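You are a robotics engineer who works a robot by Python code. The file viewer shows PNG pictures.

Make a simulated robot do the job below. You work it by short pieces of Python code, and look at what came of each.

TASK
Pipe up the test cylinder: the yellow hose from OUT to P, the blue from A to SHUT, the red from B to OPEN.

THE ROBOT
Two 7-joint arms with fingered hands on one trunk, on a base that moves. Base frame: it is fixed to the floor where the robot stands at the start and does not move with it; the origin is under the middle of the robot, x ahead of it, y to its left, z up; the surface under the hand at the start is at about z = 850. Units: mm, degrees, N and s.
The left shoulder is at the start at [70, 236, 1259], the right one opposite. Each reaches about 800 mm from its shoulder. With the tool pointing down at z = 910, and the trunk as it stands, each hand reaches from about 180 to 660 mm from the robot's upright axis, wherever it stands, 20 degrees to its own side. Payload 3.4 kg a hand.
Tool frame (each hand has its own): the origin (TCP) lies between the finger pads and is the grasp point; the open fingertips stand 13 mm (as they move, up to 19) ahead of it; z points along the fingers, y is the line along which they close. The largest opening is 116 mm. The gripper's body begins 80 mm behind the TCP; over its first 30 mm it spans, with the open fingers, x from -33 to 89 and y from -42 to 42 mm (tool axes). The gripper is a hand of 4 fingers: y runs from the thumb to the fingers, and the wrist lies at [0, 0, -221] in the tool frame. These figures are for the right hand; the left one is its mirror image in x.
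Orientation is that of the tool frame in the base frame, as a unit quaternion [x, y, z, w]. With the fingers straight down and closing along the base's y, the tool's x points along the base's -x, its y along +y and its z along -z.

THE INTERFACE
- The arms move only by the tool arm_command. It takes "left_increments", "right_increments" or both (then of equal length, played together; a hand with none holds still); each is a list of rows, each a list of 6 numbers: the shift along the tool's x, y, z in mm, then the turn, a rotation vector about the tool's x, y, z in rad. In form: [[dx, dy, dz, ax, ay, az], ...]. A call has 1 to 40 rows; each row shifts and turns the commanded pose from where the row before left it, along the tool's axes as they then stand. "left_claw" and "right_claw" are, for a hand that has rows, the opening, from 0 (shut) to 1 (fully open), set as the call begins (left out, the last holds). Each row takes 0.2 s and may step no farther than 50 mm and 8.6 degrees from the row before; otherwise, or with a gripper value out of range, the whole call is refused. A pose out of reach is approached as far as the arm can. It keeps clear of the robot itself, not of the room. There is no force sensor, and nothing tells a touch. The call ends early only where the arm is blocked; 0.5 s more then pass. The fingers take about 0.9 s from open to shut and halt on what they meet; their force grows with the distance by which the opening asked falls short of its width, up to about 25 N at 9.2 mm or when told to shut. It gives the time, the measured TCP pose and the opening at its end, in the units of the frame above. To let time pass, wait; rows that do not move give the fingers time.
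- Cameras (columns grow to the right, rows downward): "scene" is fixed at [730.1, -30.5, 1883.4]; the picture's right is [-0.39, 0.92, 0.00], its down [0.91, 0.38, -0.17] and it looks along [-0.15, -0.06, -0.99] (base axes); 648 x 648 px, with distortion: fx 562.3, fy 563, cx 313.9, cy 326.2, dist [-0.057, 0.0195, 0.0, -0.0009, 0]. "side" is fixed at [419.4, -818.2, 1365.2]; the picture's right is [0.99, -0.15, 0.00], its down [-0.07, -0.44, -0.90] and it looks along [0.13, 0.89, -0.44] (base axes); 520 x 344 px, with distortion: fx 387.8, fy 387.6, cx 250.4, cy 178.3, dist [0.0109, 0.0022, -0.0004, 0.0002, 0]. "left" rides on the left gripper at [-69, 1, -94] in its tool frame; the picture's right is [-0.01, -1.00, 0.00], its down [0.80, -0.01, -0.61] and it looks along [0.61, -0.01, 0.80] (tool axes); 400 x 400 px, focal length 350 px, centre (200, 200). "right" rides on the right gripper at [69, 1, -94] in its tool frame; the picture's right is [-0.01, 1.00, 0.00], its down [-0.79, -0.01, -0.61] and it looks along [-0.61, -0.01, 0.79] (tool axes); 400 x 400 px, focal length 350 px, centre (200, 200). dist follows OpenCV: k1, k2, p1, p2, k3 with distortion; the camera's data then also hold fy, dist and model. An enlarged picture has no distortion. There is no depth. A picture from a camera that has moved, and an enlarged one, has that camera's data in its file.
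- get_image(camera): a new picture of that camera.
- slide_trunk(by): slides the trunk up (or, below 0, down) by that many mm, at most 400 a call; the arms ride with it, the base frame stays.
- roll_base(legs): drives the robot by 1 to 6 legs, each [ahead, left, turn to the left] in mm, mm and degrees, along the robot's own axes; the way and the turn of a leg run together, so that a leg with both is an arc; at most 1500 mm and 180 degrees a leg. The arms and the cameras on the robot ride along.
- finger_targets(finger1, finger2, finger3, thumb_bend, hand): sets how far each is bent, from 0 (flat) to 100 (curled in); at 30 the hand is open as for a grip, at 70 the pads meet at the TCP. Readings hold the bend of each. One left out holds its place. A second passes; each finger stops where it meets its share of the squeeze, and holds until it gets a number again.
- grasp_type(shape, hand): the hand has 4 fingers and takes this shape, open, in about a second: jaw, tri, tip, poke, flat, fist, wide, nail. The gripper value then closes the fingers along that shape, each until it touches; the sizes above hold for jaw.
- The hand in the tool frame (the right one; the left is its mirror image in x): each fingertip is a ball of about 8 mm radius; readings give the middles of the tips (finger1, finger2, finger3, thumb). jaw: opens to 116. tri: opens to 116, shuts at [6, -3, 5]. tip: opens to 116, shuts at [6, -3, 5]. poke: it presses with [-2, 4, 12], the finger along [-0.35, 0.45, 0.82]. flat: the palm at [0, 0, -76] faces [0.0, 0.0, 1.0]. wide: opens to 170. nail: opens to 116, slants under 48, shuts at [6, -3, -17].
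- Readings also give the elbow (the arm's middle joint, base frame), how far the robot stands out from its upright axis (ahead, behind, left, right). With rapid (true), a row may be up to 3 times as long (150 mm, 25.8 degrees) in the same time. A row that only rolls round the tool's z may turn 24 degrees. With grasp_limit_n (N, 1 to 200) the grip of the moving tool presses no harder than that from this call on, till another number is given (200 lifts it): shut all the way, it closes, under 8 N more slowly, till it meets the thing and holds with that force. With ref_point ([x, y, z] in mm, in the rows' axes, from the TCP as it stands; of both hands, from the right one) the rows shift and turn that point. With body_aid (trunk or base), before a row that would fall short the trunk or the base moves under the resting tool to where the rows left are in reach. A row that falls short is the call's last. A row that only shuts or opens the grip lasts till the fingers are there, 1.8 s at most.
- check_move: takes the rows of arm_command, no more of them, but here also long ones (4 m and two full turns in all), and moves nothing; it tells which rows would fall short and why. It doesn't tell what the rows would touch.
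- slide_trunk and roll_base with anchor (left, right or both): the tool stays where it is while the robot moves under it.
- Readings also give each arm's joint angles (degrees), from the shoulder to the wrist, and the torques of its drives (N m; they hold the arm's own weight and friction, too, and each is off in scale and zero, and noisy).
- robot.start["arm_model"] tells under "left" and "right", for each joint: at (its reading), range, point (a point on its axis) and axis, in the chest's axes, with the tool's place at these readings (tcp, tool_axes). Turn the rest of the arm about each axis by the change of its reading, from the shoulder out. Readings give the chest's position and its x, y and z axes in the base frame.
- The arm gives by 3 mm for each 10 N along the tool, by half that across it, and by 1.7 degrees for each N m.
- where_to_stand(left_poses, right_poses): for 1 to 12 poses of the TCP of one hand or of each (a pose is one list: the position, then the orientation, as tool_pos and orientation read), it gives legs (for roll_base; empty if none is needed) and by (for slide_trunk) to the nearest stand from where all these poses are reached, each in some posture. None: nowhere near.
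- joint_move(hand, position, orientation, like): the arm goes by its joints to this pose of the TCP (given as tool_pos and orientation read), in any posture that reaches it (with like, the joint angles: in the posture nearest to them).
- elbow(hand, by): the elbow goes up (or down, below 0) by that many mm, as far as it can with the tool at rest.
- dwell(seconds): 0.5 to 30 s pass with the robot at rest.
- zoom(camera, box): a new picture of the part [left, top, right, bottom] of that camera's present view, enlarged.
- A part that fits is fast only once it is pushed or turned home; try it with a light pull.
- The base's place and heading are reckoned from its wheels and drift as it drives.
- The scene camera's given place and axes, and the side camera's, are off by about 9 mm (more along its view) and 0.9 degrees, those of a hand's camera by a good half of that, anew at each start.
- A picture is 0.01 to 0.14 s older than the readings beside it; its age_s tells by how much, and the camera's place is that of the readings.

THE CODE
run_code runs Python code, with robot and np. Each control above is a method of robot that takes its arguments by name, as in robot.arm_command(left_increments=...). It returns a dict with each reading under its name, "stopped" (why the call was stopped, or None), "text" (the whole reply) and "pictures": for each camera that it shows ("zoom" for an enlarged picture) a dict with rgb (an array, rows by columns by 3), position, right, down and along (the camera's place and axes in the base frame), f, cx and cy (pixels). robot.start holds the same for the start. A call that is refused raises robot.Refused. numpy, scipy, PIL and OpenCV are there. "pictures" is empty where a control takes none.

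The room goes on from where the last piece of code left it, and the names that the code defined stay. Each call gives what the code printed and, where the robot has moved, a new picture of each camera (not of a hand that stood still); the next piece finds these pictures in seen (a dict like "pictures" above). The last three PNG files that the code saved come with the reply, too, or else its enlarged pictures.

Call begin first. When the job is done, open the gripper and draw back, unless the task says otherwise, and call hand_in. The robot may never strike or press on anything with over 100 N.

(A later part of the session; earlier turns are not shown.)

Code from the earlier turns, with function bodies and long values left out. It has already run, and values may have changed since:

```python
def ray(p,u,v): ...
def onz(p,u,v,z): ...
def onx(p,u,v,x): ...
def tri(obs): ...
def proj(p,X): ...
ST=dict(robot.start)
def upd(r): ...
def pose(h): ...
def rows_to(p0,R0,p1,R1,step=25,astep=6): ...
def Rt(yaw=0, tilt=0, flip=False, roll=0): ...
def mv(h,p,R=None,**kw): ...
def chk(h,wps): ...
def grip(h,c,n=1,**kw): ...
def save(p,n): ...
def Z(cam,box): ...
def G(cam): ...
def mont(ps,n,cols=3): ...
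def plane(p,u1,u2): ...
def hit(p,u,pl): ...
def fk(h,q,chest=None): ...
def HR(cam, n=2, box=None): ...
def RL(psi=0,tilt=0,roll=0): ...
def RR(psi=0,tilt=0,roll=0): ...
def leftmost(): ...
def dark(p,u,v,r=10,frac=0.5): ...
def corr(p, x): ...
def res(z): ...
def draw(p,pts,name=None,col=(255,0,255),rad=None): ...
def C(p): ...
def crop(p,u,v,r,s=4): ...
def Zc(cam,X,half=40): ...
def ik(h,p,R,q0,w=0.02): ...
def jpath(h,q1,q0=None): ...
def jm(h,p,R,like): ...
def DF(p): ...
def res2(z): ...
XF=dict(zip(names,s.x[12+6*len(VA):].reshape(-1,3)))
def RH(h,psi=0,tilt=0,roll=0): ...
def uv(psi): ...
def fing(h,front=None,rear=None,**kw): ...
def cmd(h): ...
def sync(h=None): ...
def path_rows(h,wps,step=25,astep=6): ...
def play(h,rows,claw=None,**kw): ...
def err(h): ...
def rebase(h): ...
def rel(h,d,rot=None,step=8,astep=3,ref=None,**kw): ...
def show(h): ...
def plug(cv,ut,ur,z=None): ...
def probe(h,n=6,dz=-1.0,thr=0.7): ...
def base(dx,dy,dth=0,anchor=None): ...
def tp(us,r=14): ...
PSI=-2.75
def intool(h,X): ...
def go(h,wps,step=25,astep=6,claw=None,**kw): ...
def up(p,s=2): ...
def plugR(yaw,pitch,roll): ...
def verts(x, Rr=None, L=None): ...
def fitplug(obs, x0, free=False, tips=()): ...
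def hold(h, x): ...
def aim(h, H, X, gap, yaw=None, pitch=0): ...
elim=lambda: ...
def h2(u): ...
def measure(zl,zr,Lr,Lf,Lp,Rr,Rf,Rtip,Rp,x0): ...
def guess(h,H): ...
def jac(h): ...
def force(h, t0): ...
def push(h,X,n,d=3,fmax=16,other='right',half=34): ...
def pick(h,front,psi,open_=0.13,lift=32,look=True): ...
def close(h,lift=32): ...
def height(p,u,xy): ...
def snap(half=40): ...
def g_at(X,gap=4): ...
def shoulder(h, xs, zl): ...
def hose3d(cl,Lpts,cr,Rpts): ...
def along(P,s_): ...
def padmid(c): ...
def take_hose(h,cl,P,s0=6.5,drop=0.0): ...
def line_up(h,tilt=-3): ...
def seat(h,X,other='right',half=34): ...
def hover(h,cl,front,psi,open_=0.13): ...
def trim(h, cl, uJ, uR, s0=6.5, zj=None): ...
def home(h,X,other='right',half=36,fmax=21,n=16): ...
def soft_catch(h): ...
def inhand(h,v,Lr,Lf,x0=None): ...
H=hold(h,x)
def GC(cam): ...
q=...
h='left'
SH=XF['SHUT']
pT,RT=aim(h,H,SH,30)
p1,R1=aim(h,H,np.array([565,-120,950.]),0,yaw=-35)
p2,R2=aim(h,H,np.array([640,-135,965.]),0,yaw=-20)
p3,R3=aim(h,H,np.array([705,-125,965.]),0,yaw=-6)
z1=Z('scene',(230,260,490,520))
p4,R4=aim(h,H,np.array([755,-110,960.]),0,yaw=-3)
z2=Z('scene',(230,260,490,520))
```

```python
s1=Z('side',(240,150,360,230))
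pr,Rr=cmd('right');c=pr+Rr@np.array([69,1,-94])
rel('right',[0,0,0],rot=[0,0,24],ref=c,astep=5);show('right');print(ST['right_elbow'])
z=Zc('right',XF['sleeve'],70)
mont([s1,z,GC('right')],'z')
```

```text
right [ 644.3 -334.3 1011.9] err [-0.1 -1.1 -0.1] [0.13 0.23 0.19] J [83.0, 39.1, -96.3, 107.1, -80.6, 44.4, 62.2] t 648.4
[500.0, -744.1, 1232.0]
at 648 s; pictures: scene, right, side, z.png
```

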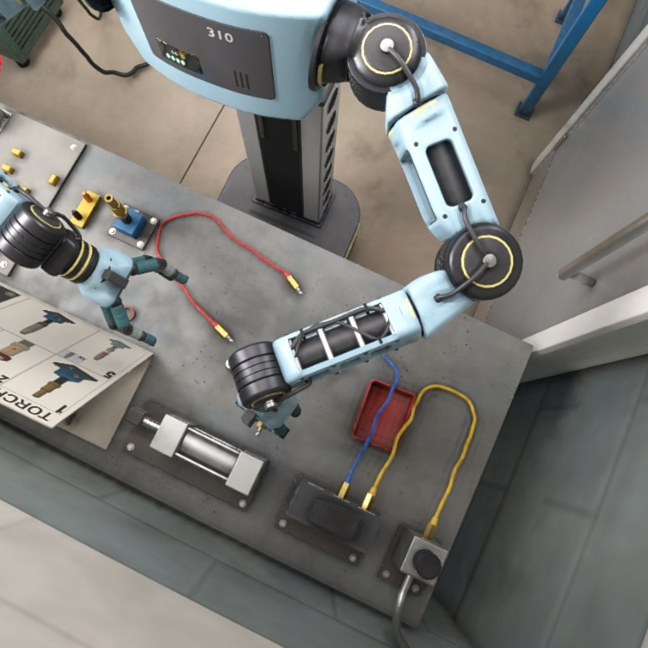

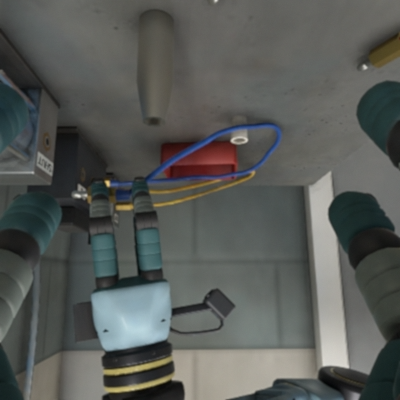

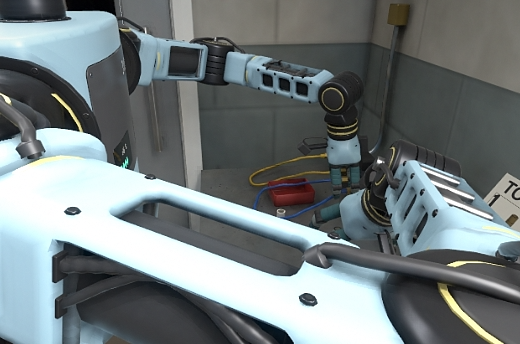

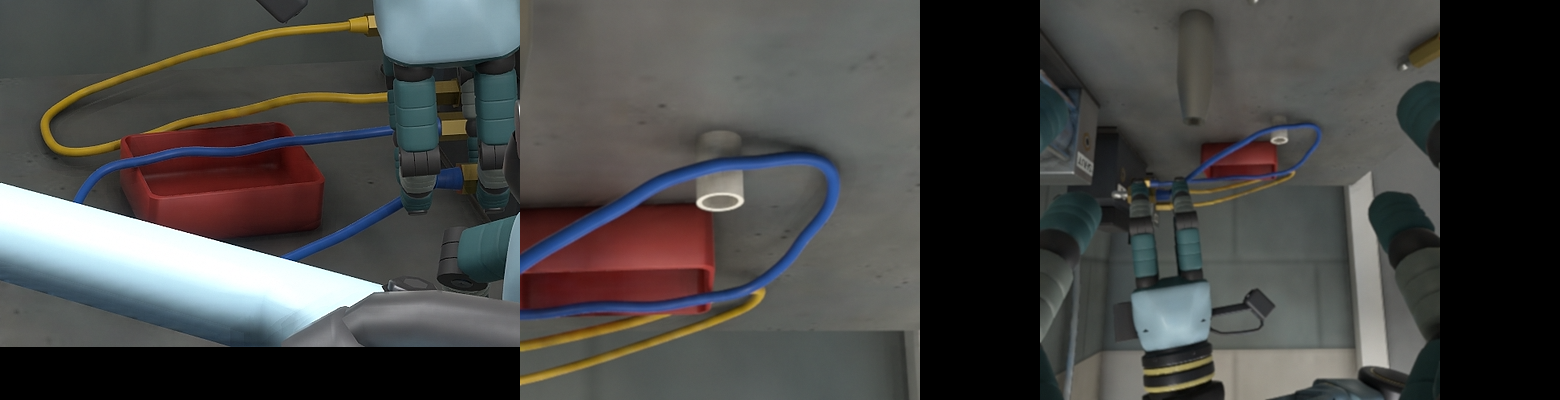

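```python
p5,R5=aim(h,H,np.array([745,-120,904.]),0,yaw=-3)
go(h,[(p5,R5)],step=8,astep=4);show(h)
za=Zc('right',XF['sleeve'],70)
p6,R6=aim(h,H,SH,35)
go(h,[(p6,R6)],step=6,astep=4);show(h)
zb=Zc('right',XF['sleeve'],70)
mont([za,zb,Z('side',(240,150,360,230))],'z')
```

```text
left [ 714.9 -116.7  907.6] err [-0.76 -0.34 -2.2 ] [-0.02 -0.35 -0.61] J [67.7, 50.9, -85.3, 97.6, 64.5, -76.1, -53.7] t 650.5
left [ 739.9 -100.2  909.1] err [ 0.01  1.06 -0.72] [-0.16 -0.23 -0.4 ] J [68.3, 49.0, -84.2, 90.7, 66.3, -75.5, -58.6] t 652.1
at 652 s; pictures: scene, left, side, z.png
```

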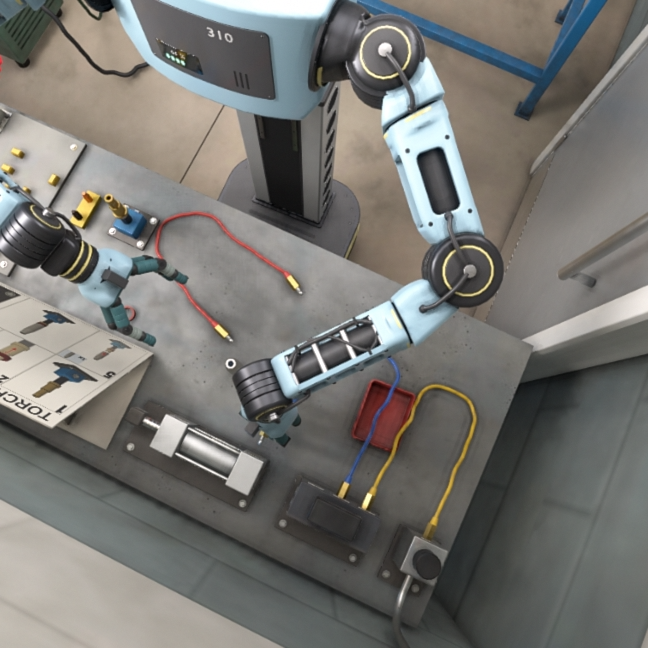

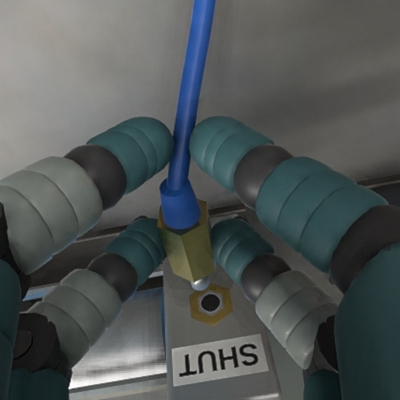

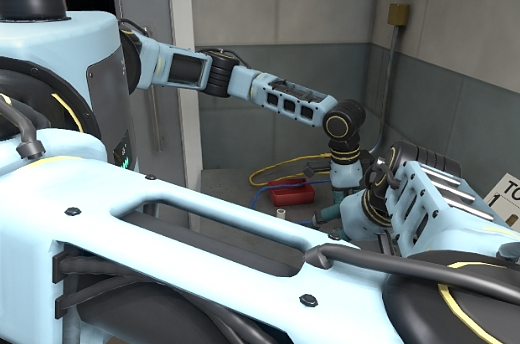

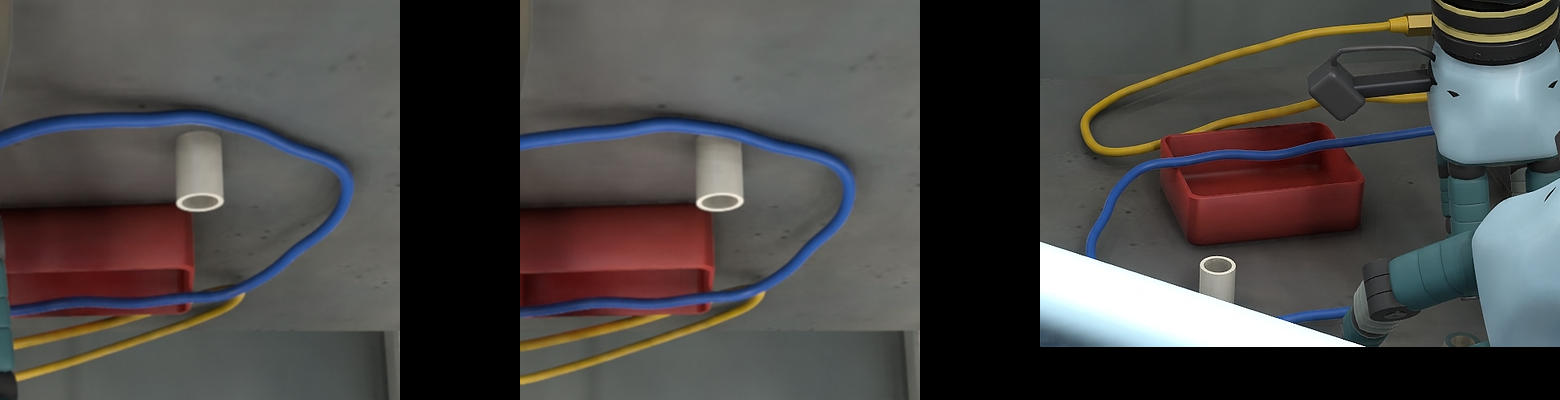

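```python
rel('right',[0,0,0],rot=[0,0,-14],ref=c,astep=5);show('right')
p6,R6=aim(h,H,SH,23)
go(h,[(p6,R6)],step=5,astep=4);show(h)
zl=Zc('left',SH-uv(PSI)*28,70);zr=Zc('right',SH-uv(PSI)*26,32)
mont([up(zl),up(zr)],'z')
```

```text
right [ 670.8 -339.4 1013.4] err [-0.83 -1.64  1.4 ] [0.26 0.23 0.53] J [85.4, 39.4, -99.0, 108.7, -92.7, 39.9, 83.2] t 653.3
left [ 749.7 -101.1  909. ] err [-2.18  0.74 -0.82] [-0.03 -0.13 -0.38] J [68.7, 46.9, -83.9, 87.2, 66.7, -75.4, -60.2] t 654.3
at 654 s; pictures: scene, right, left, side, z.png
```

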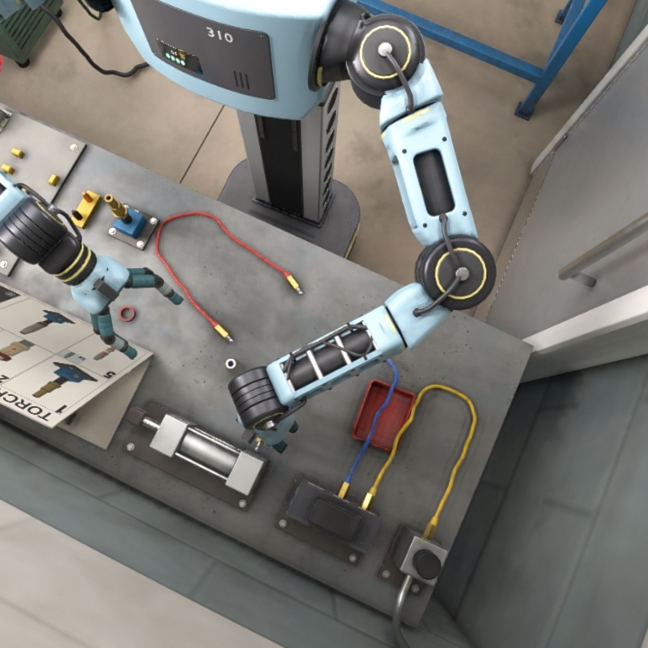

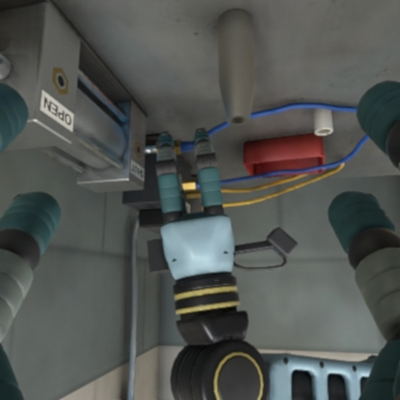

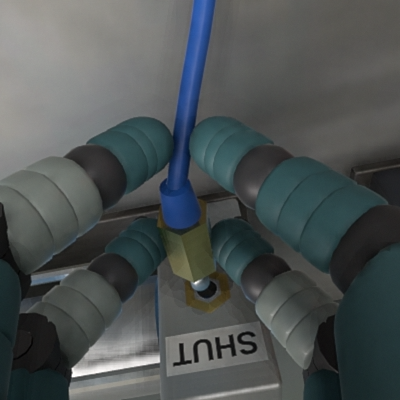

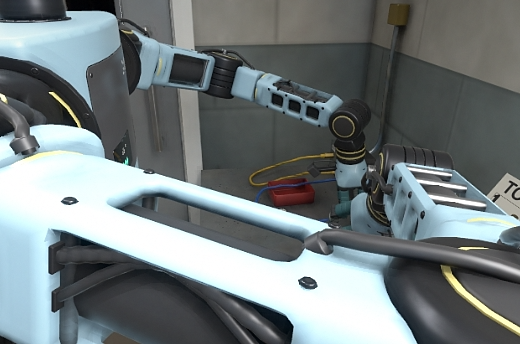

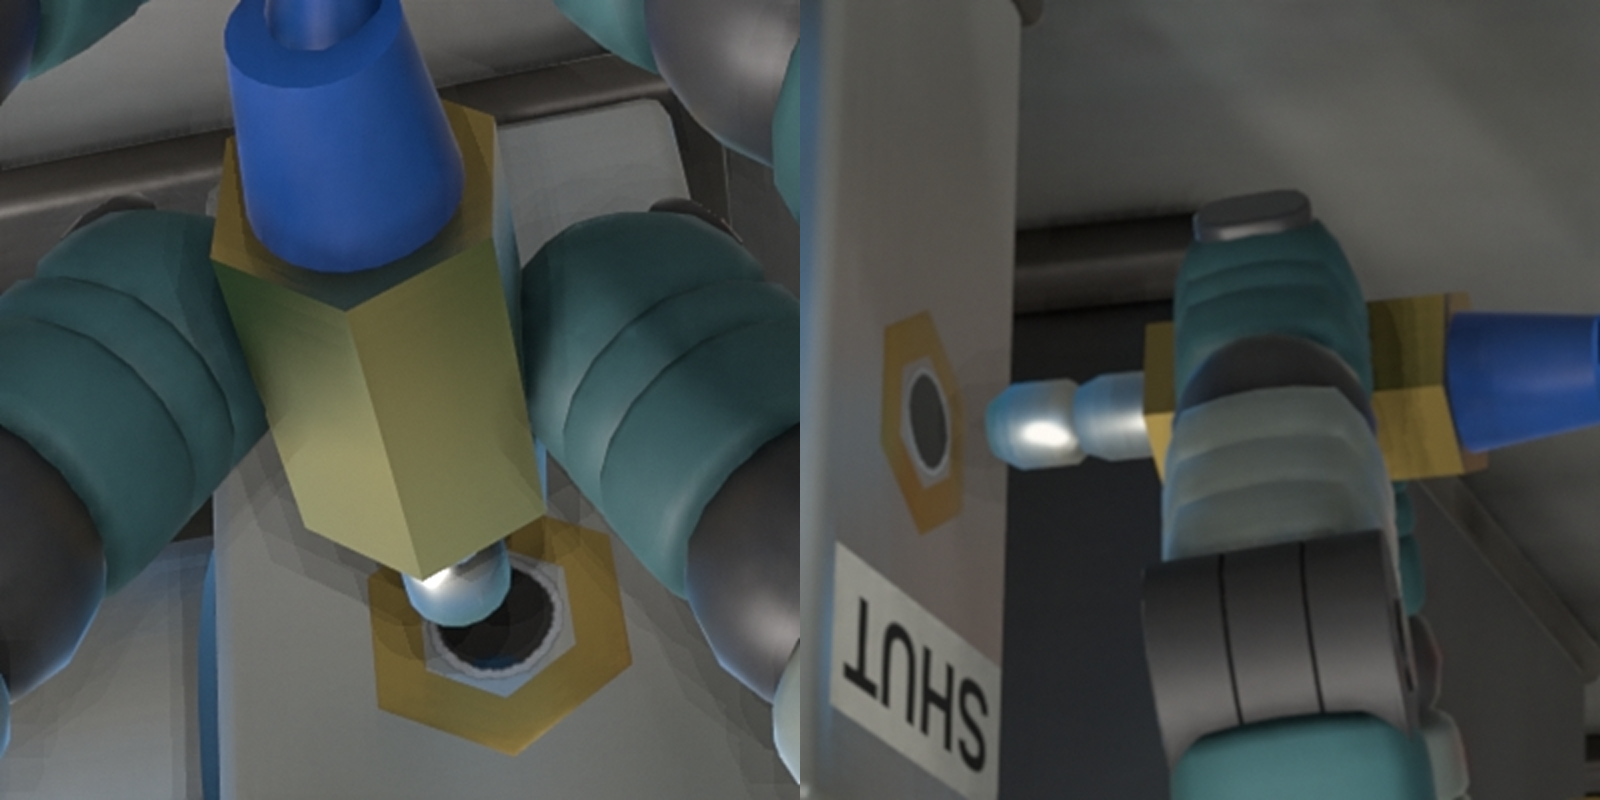

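```python
xs,Xp=measure(zl,zr,[(226,138),(213,259),(347,311),(492,238),(496,116)],[(305,526),(421,581),(545,514)],(496,613),
 [(1449,293),(1444,386),(1464,475)],[(1146,324),(1143,414)],(987,426),(928,422),guess(h,H))
```

```text
rms 0.65 plug [ 780.24 -104.58  906.08   -4.53    0.61  -22.97] port [ 803.09 -104.32  904.48] off [ 0.02 -2.32 -0.72]
tip - port (along, left, up) [-6.58 -1.86  1.77] face - port [-22.81  -1.36   1.6 ]
at 654 s; pictures: none, as the robot has not moved
```

```python
H=hold(h,xs);print(H)
p6,R6=aim(h,H,Xp,18.5)
go(h,[(p6,R6)],step=3,astep=2);show(h)
t0=np.array(ST['left_joint torques'])
zl=Zc('left',SH-uv(PSI)*28,70);zr=Zc('right',SH-uv(PSI)*26,32)
mont([up(zl),up(zr)],'z')
```

```text
(array([27.47, -2.94,  7.9 ]), array([ 0.98, -0.13,  0.14]))
left [ 754.4 -101.8  907.9] err [-1.82 -0.23 -0.62] [-0.45 -0.07 -0.77] J [68.7, 45.6, -83.6, 84.6, 67.5, -75.8, -60.2] t 655.1
at 655 s; pictures: scene, left, side, z.png
```

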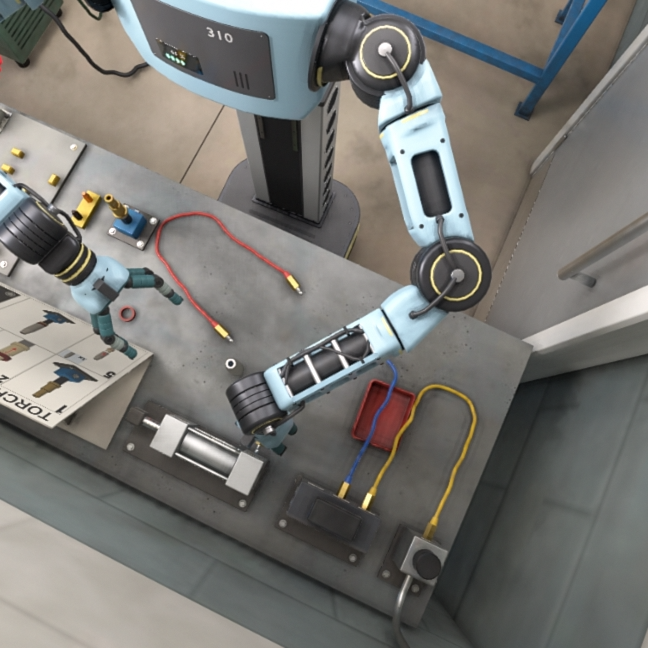

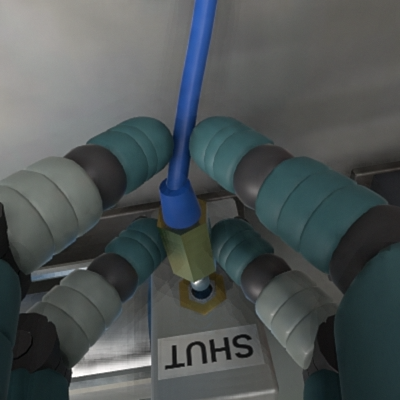

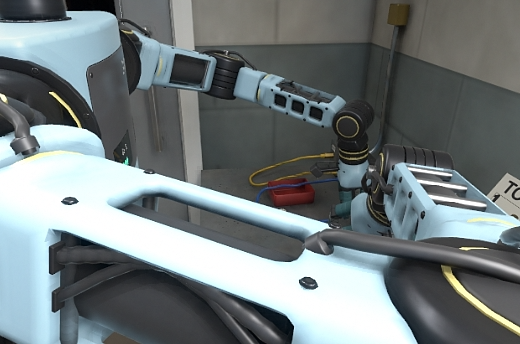

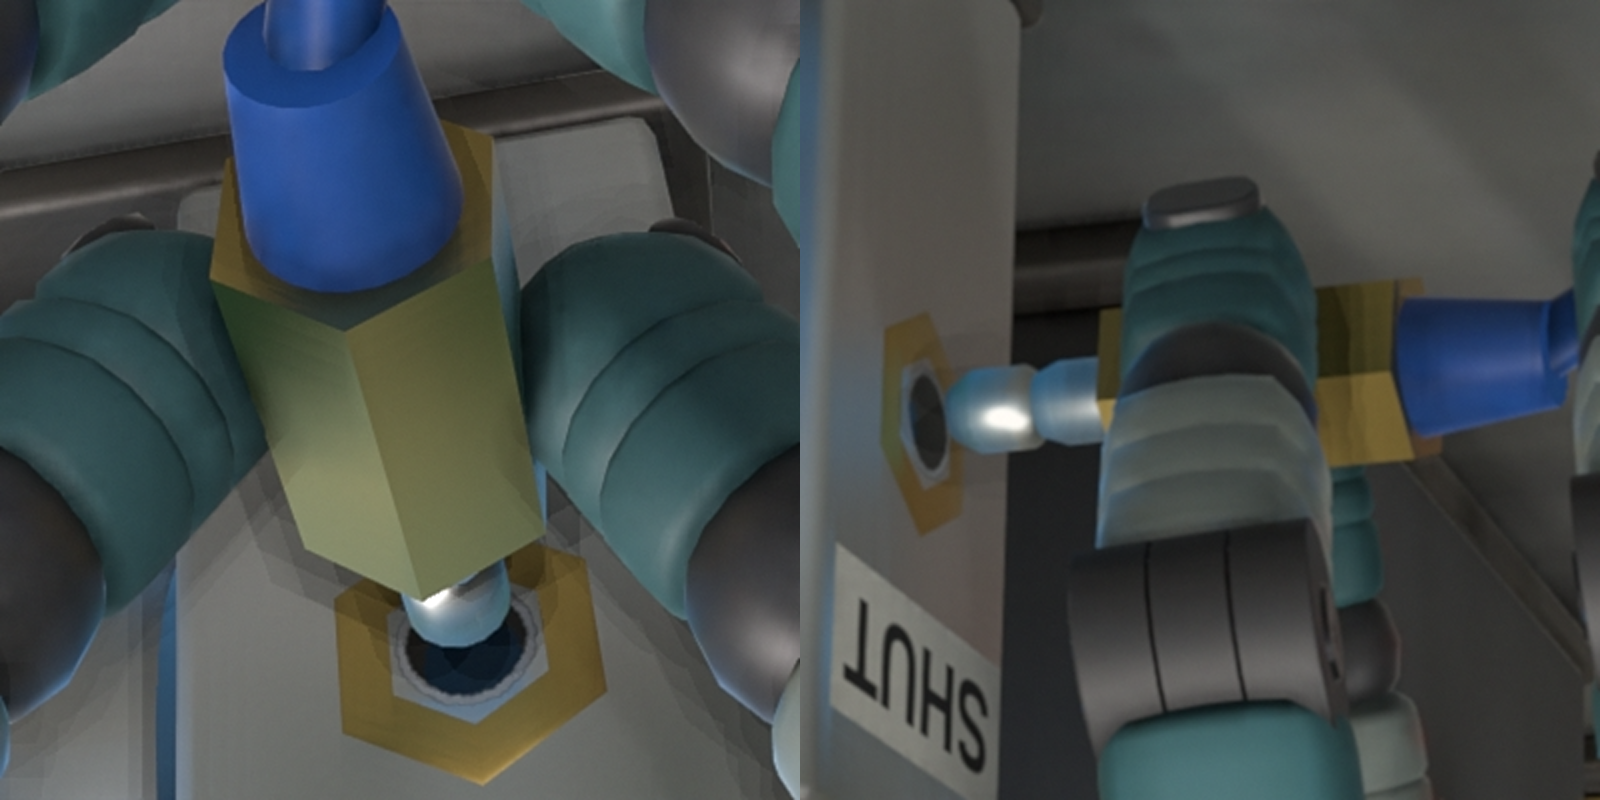

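```python
rel(h,[0,0,0.5]);t0=np.array(ST['left_joint torques'])
push(h,SH,5,d=3,fmax=7)
```

```text
0 [-0.92 -1.79  0.58] [-0.15 -0.49  0.58]
1 [-1.62  0.46 -2.22] [ 0.46 -0.27 -0.89]
2 [-2.61 -0.2  -1.22] [ 2.27 -0.52  0.99]
3 [-2.01  0.65 -2.22] [ 4.72 -0.33  1.32]
4 [-1.2  -0.21 -2.02] [ 5.67 -0.59  0.93]
at 658 s; pictures: scene, left, side, z.png
```

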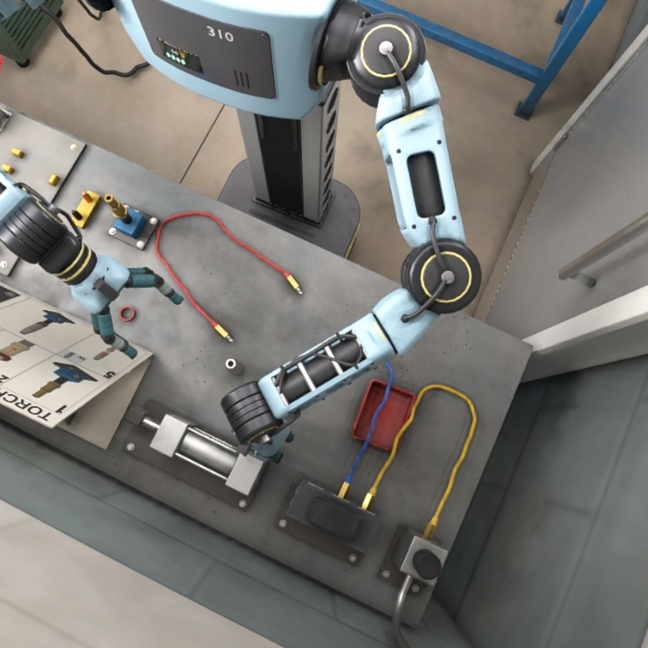

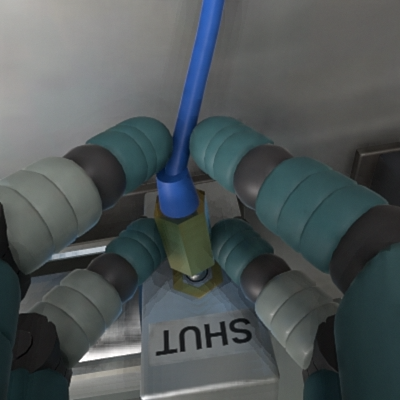

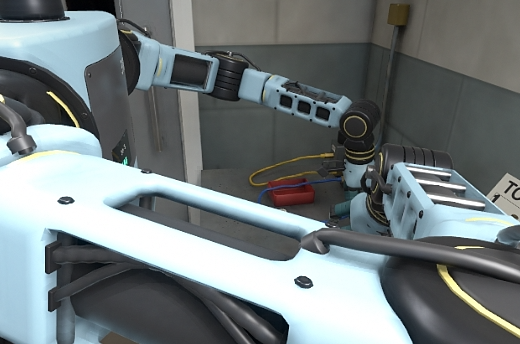

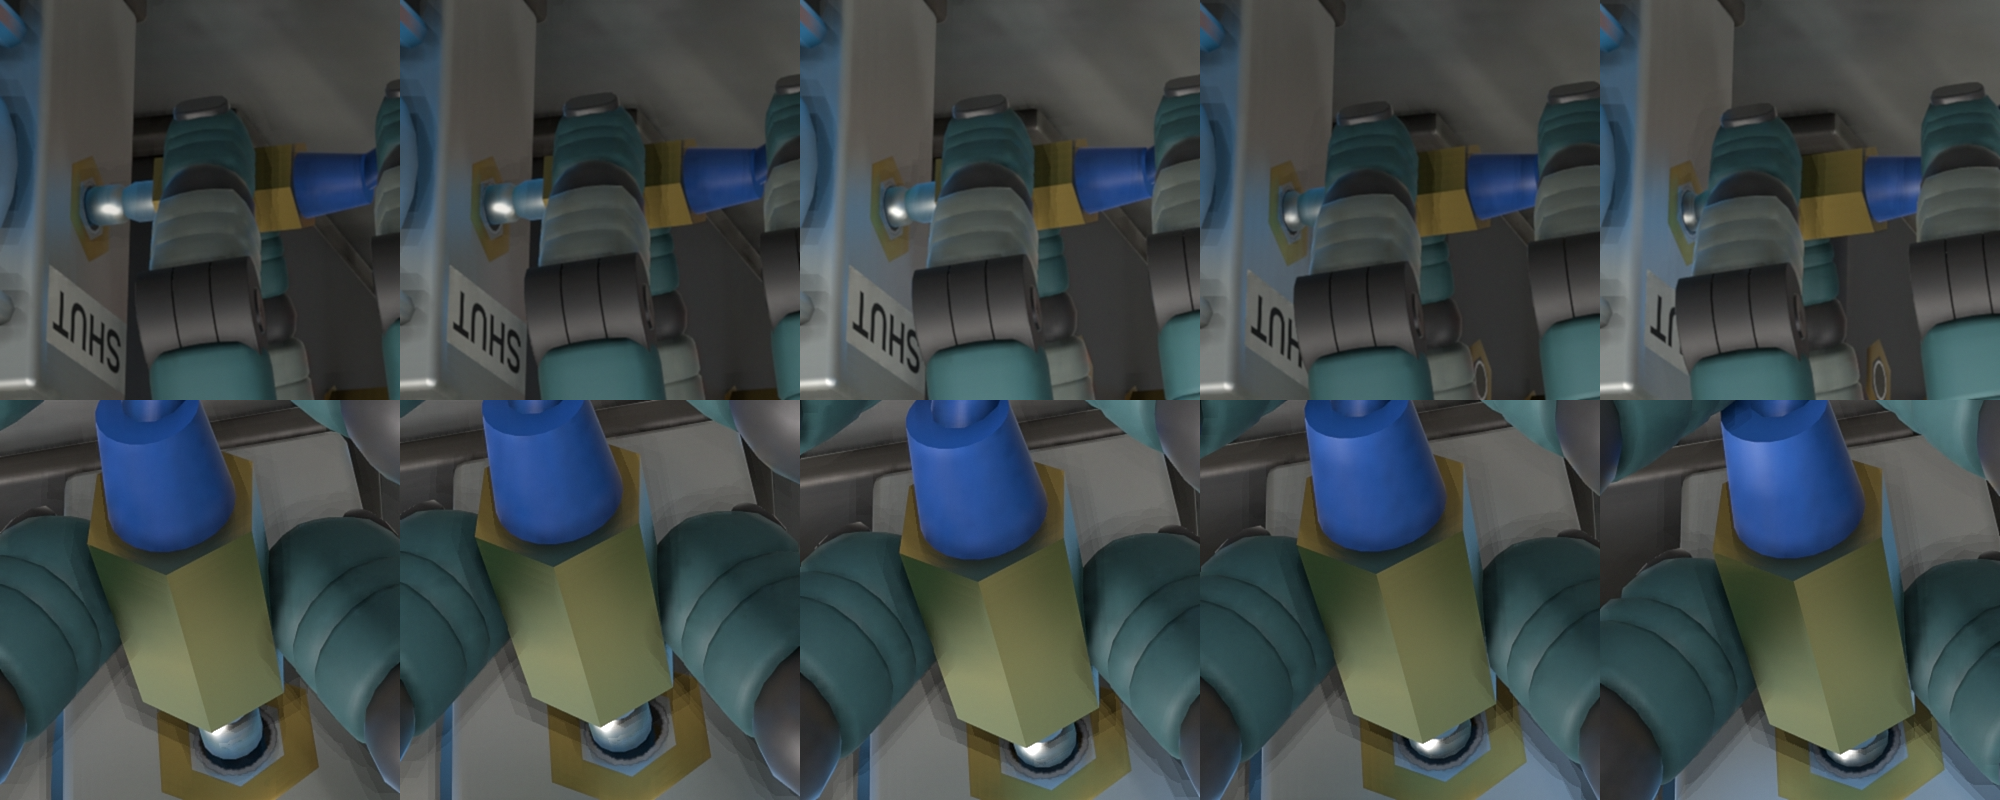

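```python
print(ST['left_fingertips'])
push(h,SH,2,d=2.2,fmax=9);print(ST['left_fingertips'])
```

```text
[[-18.6, 12.0, 4.9], [19.1, 13.7, 7.0], [19.4, -14.4, 7.4], [-18.8, -8.4, 5.2]]
0 [-0.3  -1.5  -2.72] [ 3.94 -0.45  0.97]
1 [-3.7   1.6  -1.72] [ 5.35 -0.47  0.93]
[[-18.6, 12.0, 4.9], [19.1, 13.7, 7.0], [19.4, -14.4, 7.4], [-18.8, -8.4, 5.2]]
at 659 s; pictures: scene, left, side, z.png
```

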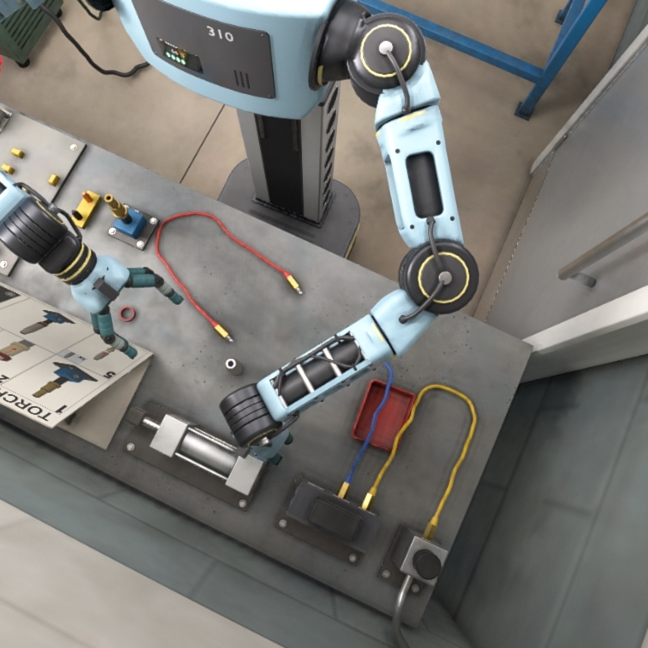

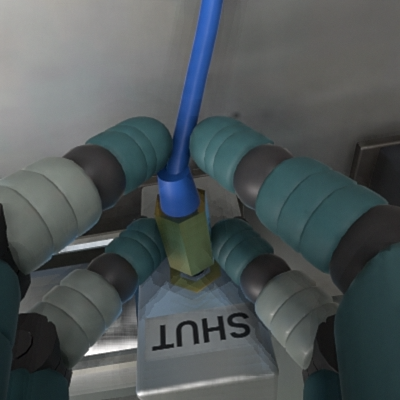

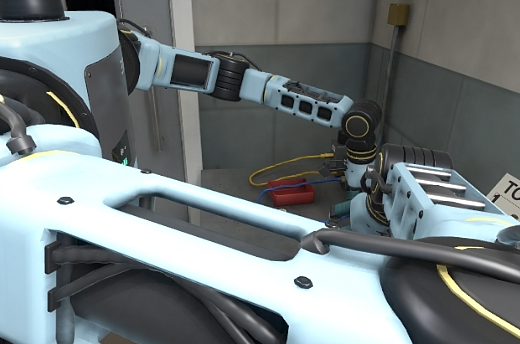

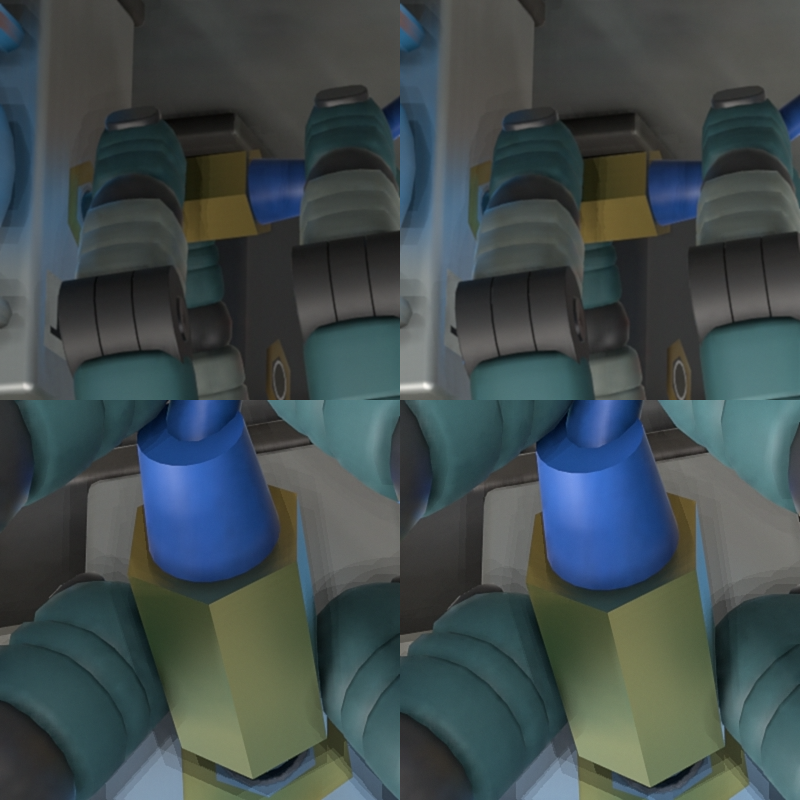

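```python
rel(h,uv(PSI)*2.0);F=force(h,t0);print(F)
ims=[Zc('right',SH-uv(PSI)*22,34)]
for i in range(4):
    rel(h,-uv(PSI)*1.2);F=force(h,t0);print(F)
    if F[0]<1.5:break
ims.append(Zc('right',SH-uv(PSI)*22,34))
grip(h,0.22,2,grasp_limit_n=200);print(ST['left_fingertips'])
ims.append(Zc('right',SH-uv(PSI)*22,34))
rel(h,[-12,0,25],step=8)
ims.append(Zc('right',SH-uv(PSI)*22,34))
mont(ims,'z',4)
```

```text
[ 6.24 -0.54  0.91]
[ 5.28 -0.54  0.4 ]
[ 2.89 -0.26  0.16]
[-0.23 -0.53  0.62]
[[-19.5, 21.0, 5.3], [19.1, 21.4, 5.0], [19.8, -21.5, 4.3], [-18.0, -20.9, 4.6]]
at 663 s; pictures: scene, left, side, z.png
```

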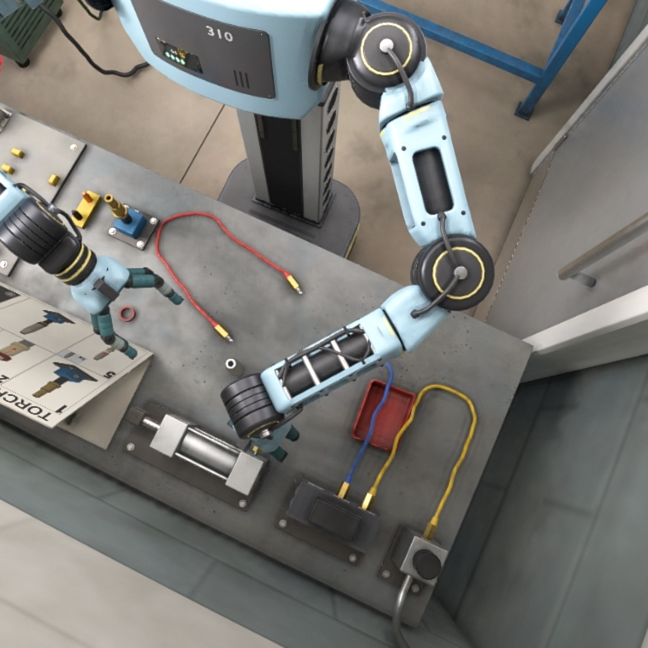

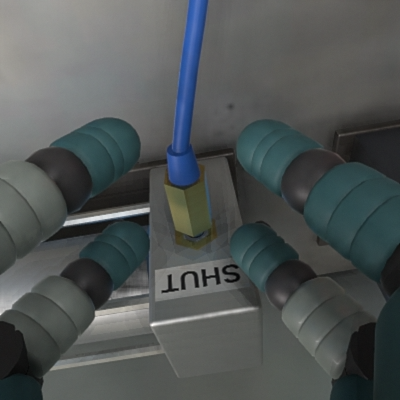

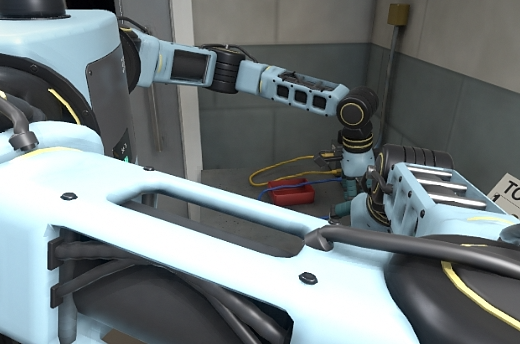

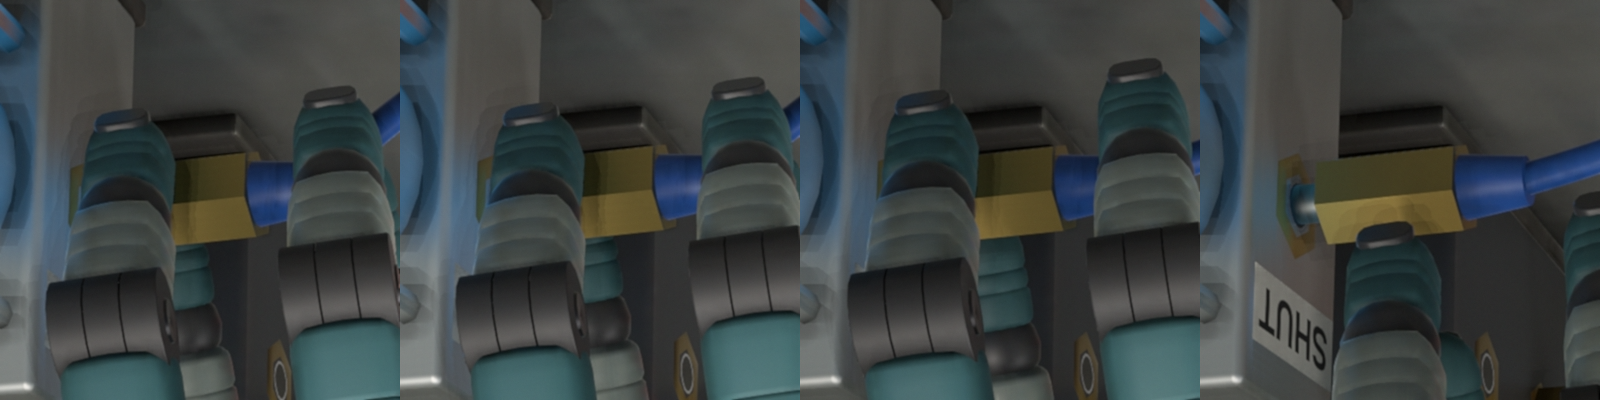

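```python
mv(h,[725,-101,940],RL(PSI,0),step=10,astep=3);show(h)
vl=C(HR('left',2,(90,60,310,280)));vr=Zc('right',SH-uv(PSI)*60,56)
mont([vl,up(vr)],'z')
```

```text
left [724.2 -99.5 939.2] err [-0.8  1.5 -0.8] [-0.11  0.   -0.57] J [70.4, 48.7, -80.7, 87.1, 77.4, -83.7, -55.2] t 664.9
at 665 s; pictures: scene, left, side, z.png
```

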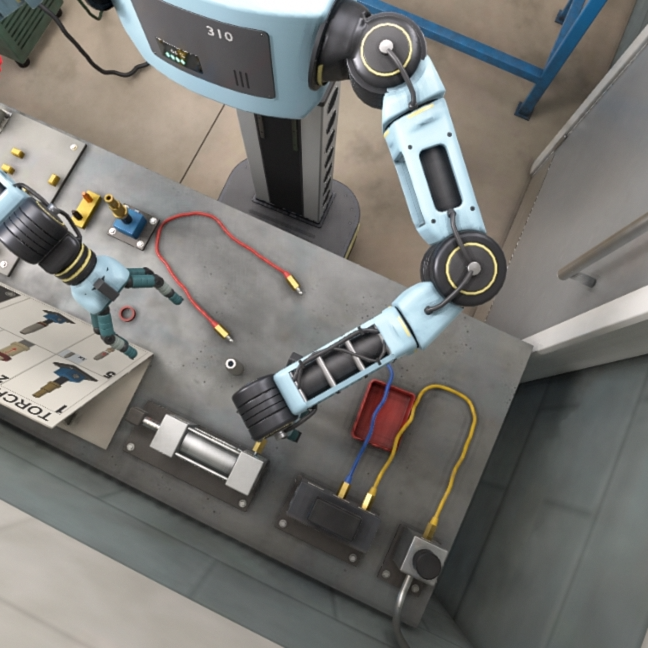

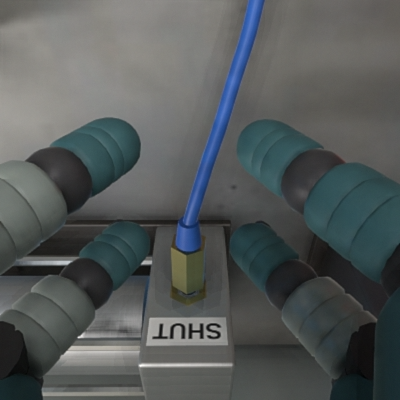

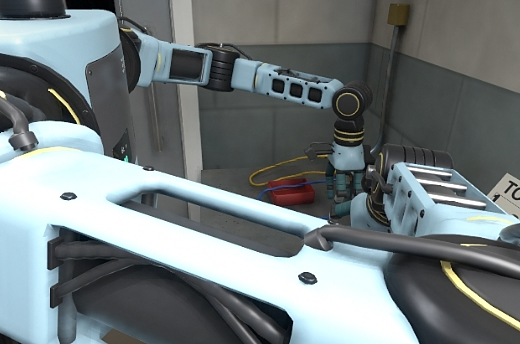

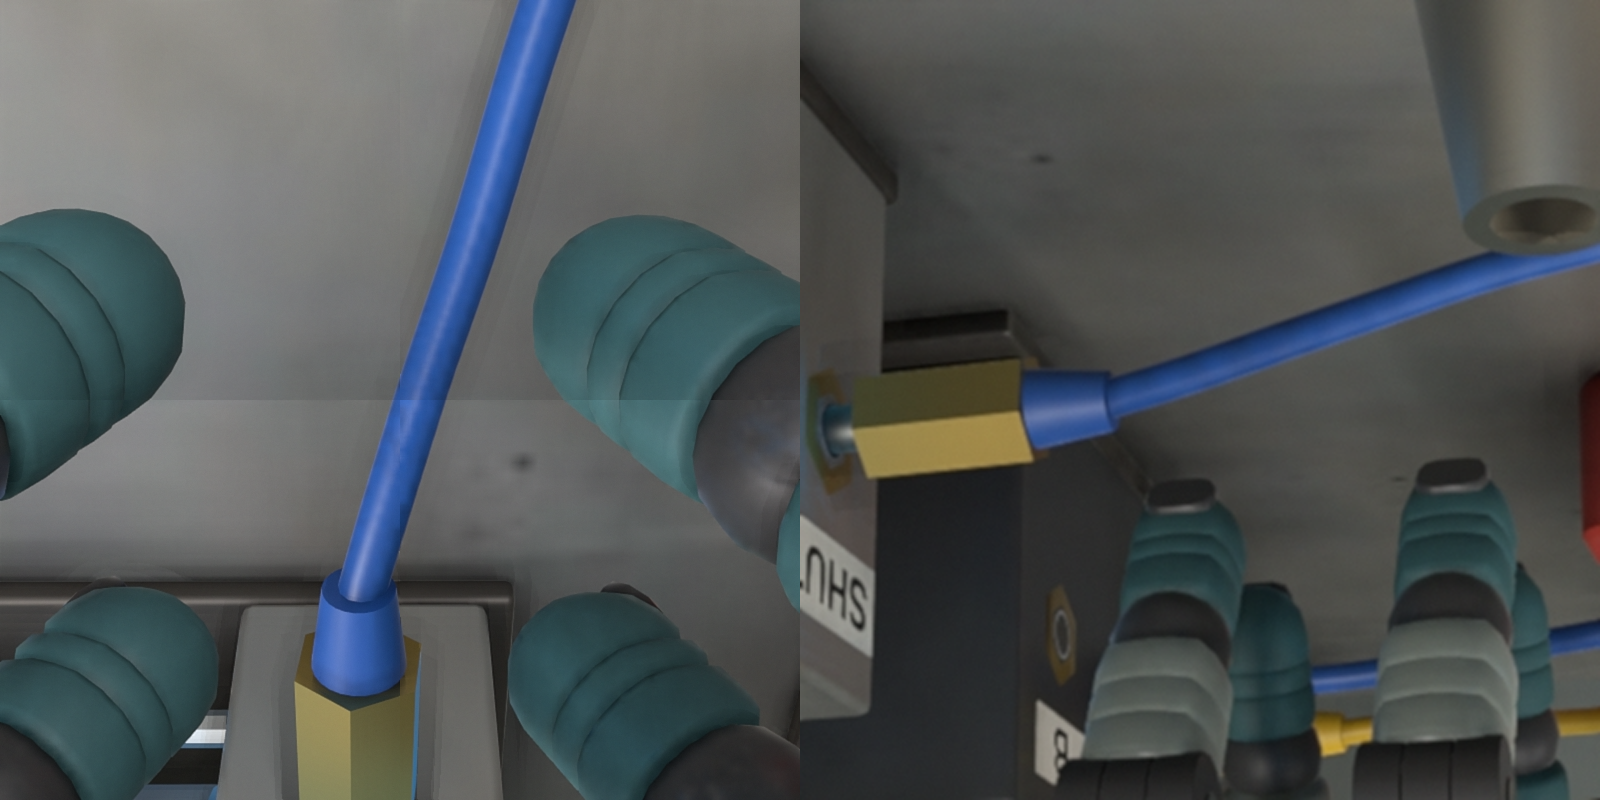

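```python
Lp=[(364,588),(388,500),(418,400),(450,300),(481,200),(511,100),(545,2)]
Rp_=[(1080,407),(1110,399),(1200,372),(1300,337),(1400,300),(1480,272),(1560,255),(1599,246)]
P3=hose3d(vl,Lp,vr,[h2((u-800,v)) for u,v in Rp_]);print(P3)
take_hose('left',vl,P3)
a=C(HR('left',2,(100,110,300,310)));b=Zc('right',SH-uv(PSI)*60,56);mont([a,up(b)],'z')
```

```text
[[ 761.33 -102.09  901.85]
 [ 750.79  -98.62  898.25]
 [ 739.63  -94.57  894.01]
 [ 729.3   -90.46  889.4 ]
 [ 719.35  -86.61  884.93]
 [ 709.72  -83.02  880.72]
 [ 700.42  -79.21  877.5 ]]
front [ 755.46 -100.16  899.84] psi -20.51724501665366 tilt 21.027000722414638
left [736.5 -94.2 895.4] err [-1.17  0.6  -2.12] [-0.13  0.3  -0.61] J [60.6, 59.8, -81.2, 98.2, 65.1, -55.8, -68.4] t 668.5
at 669 s; pictures: scene, left, side, z.png
```

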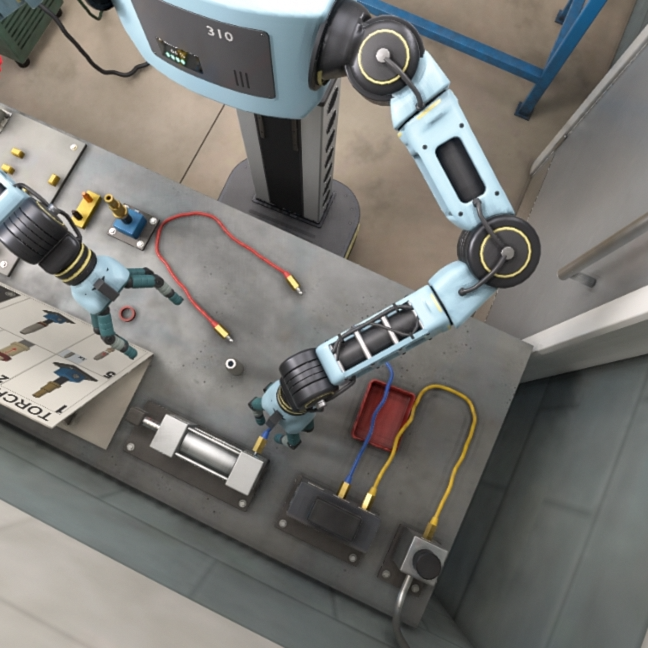

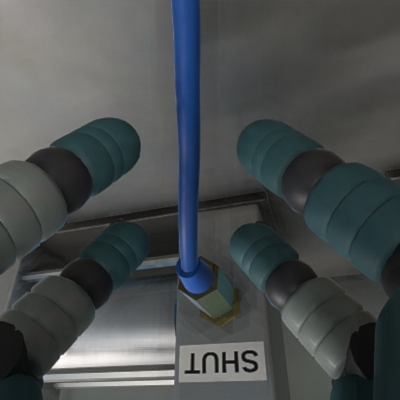

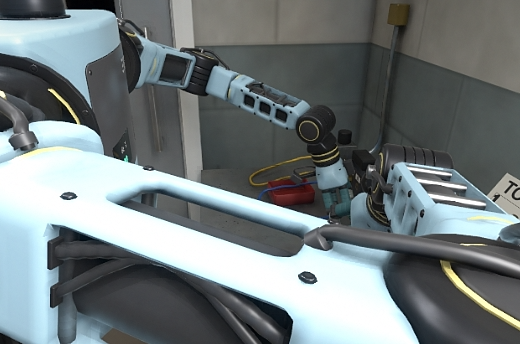

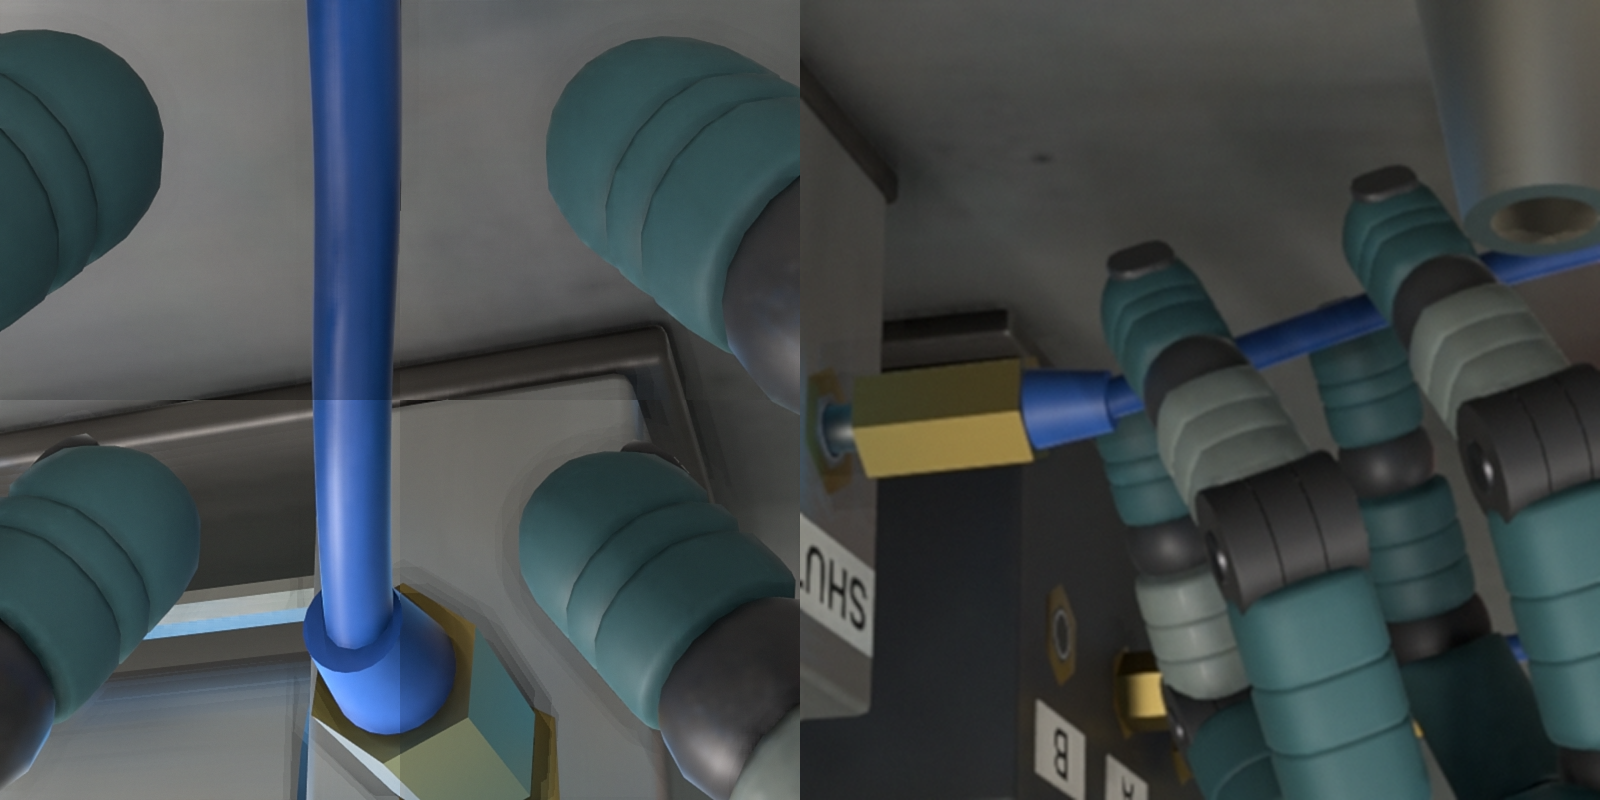

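```python
rel(h,[0,0,1.0])
grip(h,0.12,1);t0=np.array(ST['left_joint torques'])
r=grip(h,0,1,grasp_limit_n=18);print(r['left_fingertips'],force(h,t0))
a=Zc('right',SH-uv(PSI)*45,45);a2=Zc('left',SH-uv(PSI)*45,90)
line_up(h)
b=Zc('right',SH-uv(PSI)*45,45);b2=Zc('left',SH-uv(PSI)*45,90);print(ST['left_fingertips'])
mont([a,a2,b,b2],'z',4)
```

```text
[[-18.6, 8.5, 6.1], [18.7, 9.1, 5.9], [19.9, -9.0, 5.6], [-18.4, -9.3, 7.9]] [ 0.79 -0.2  -1.06]
lined up [-3.1   0.21  1.3 ]
[[-18.5, 9.1, 6.0], [18.7, 9.1, 5.9], [19.9, -9.0, 5.6], [-19.2, -9.5, 5.7]]
at 675 s; pictures: scene, left, side, z.png
```

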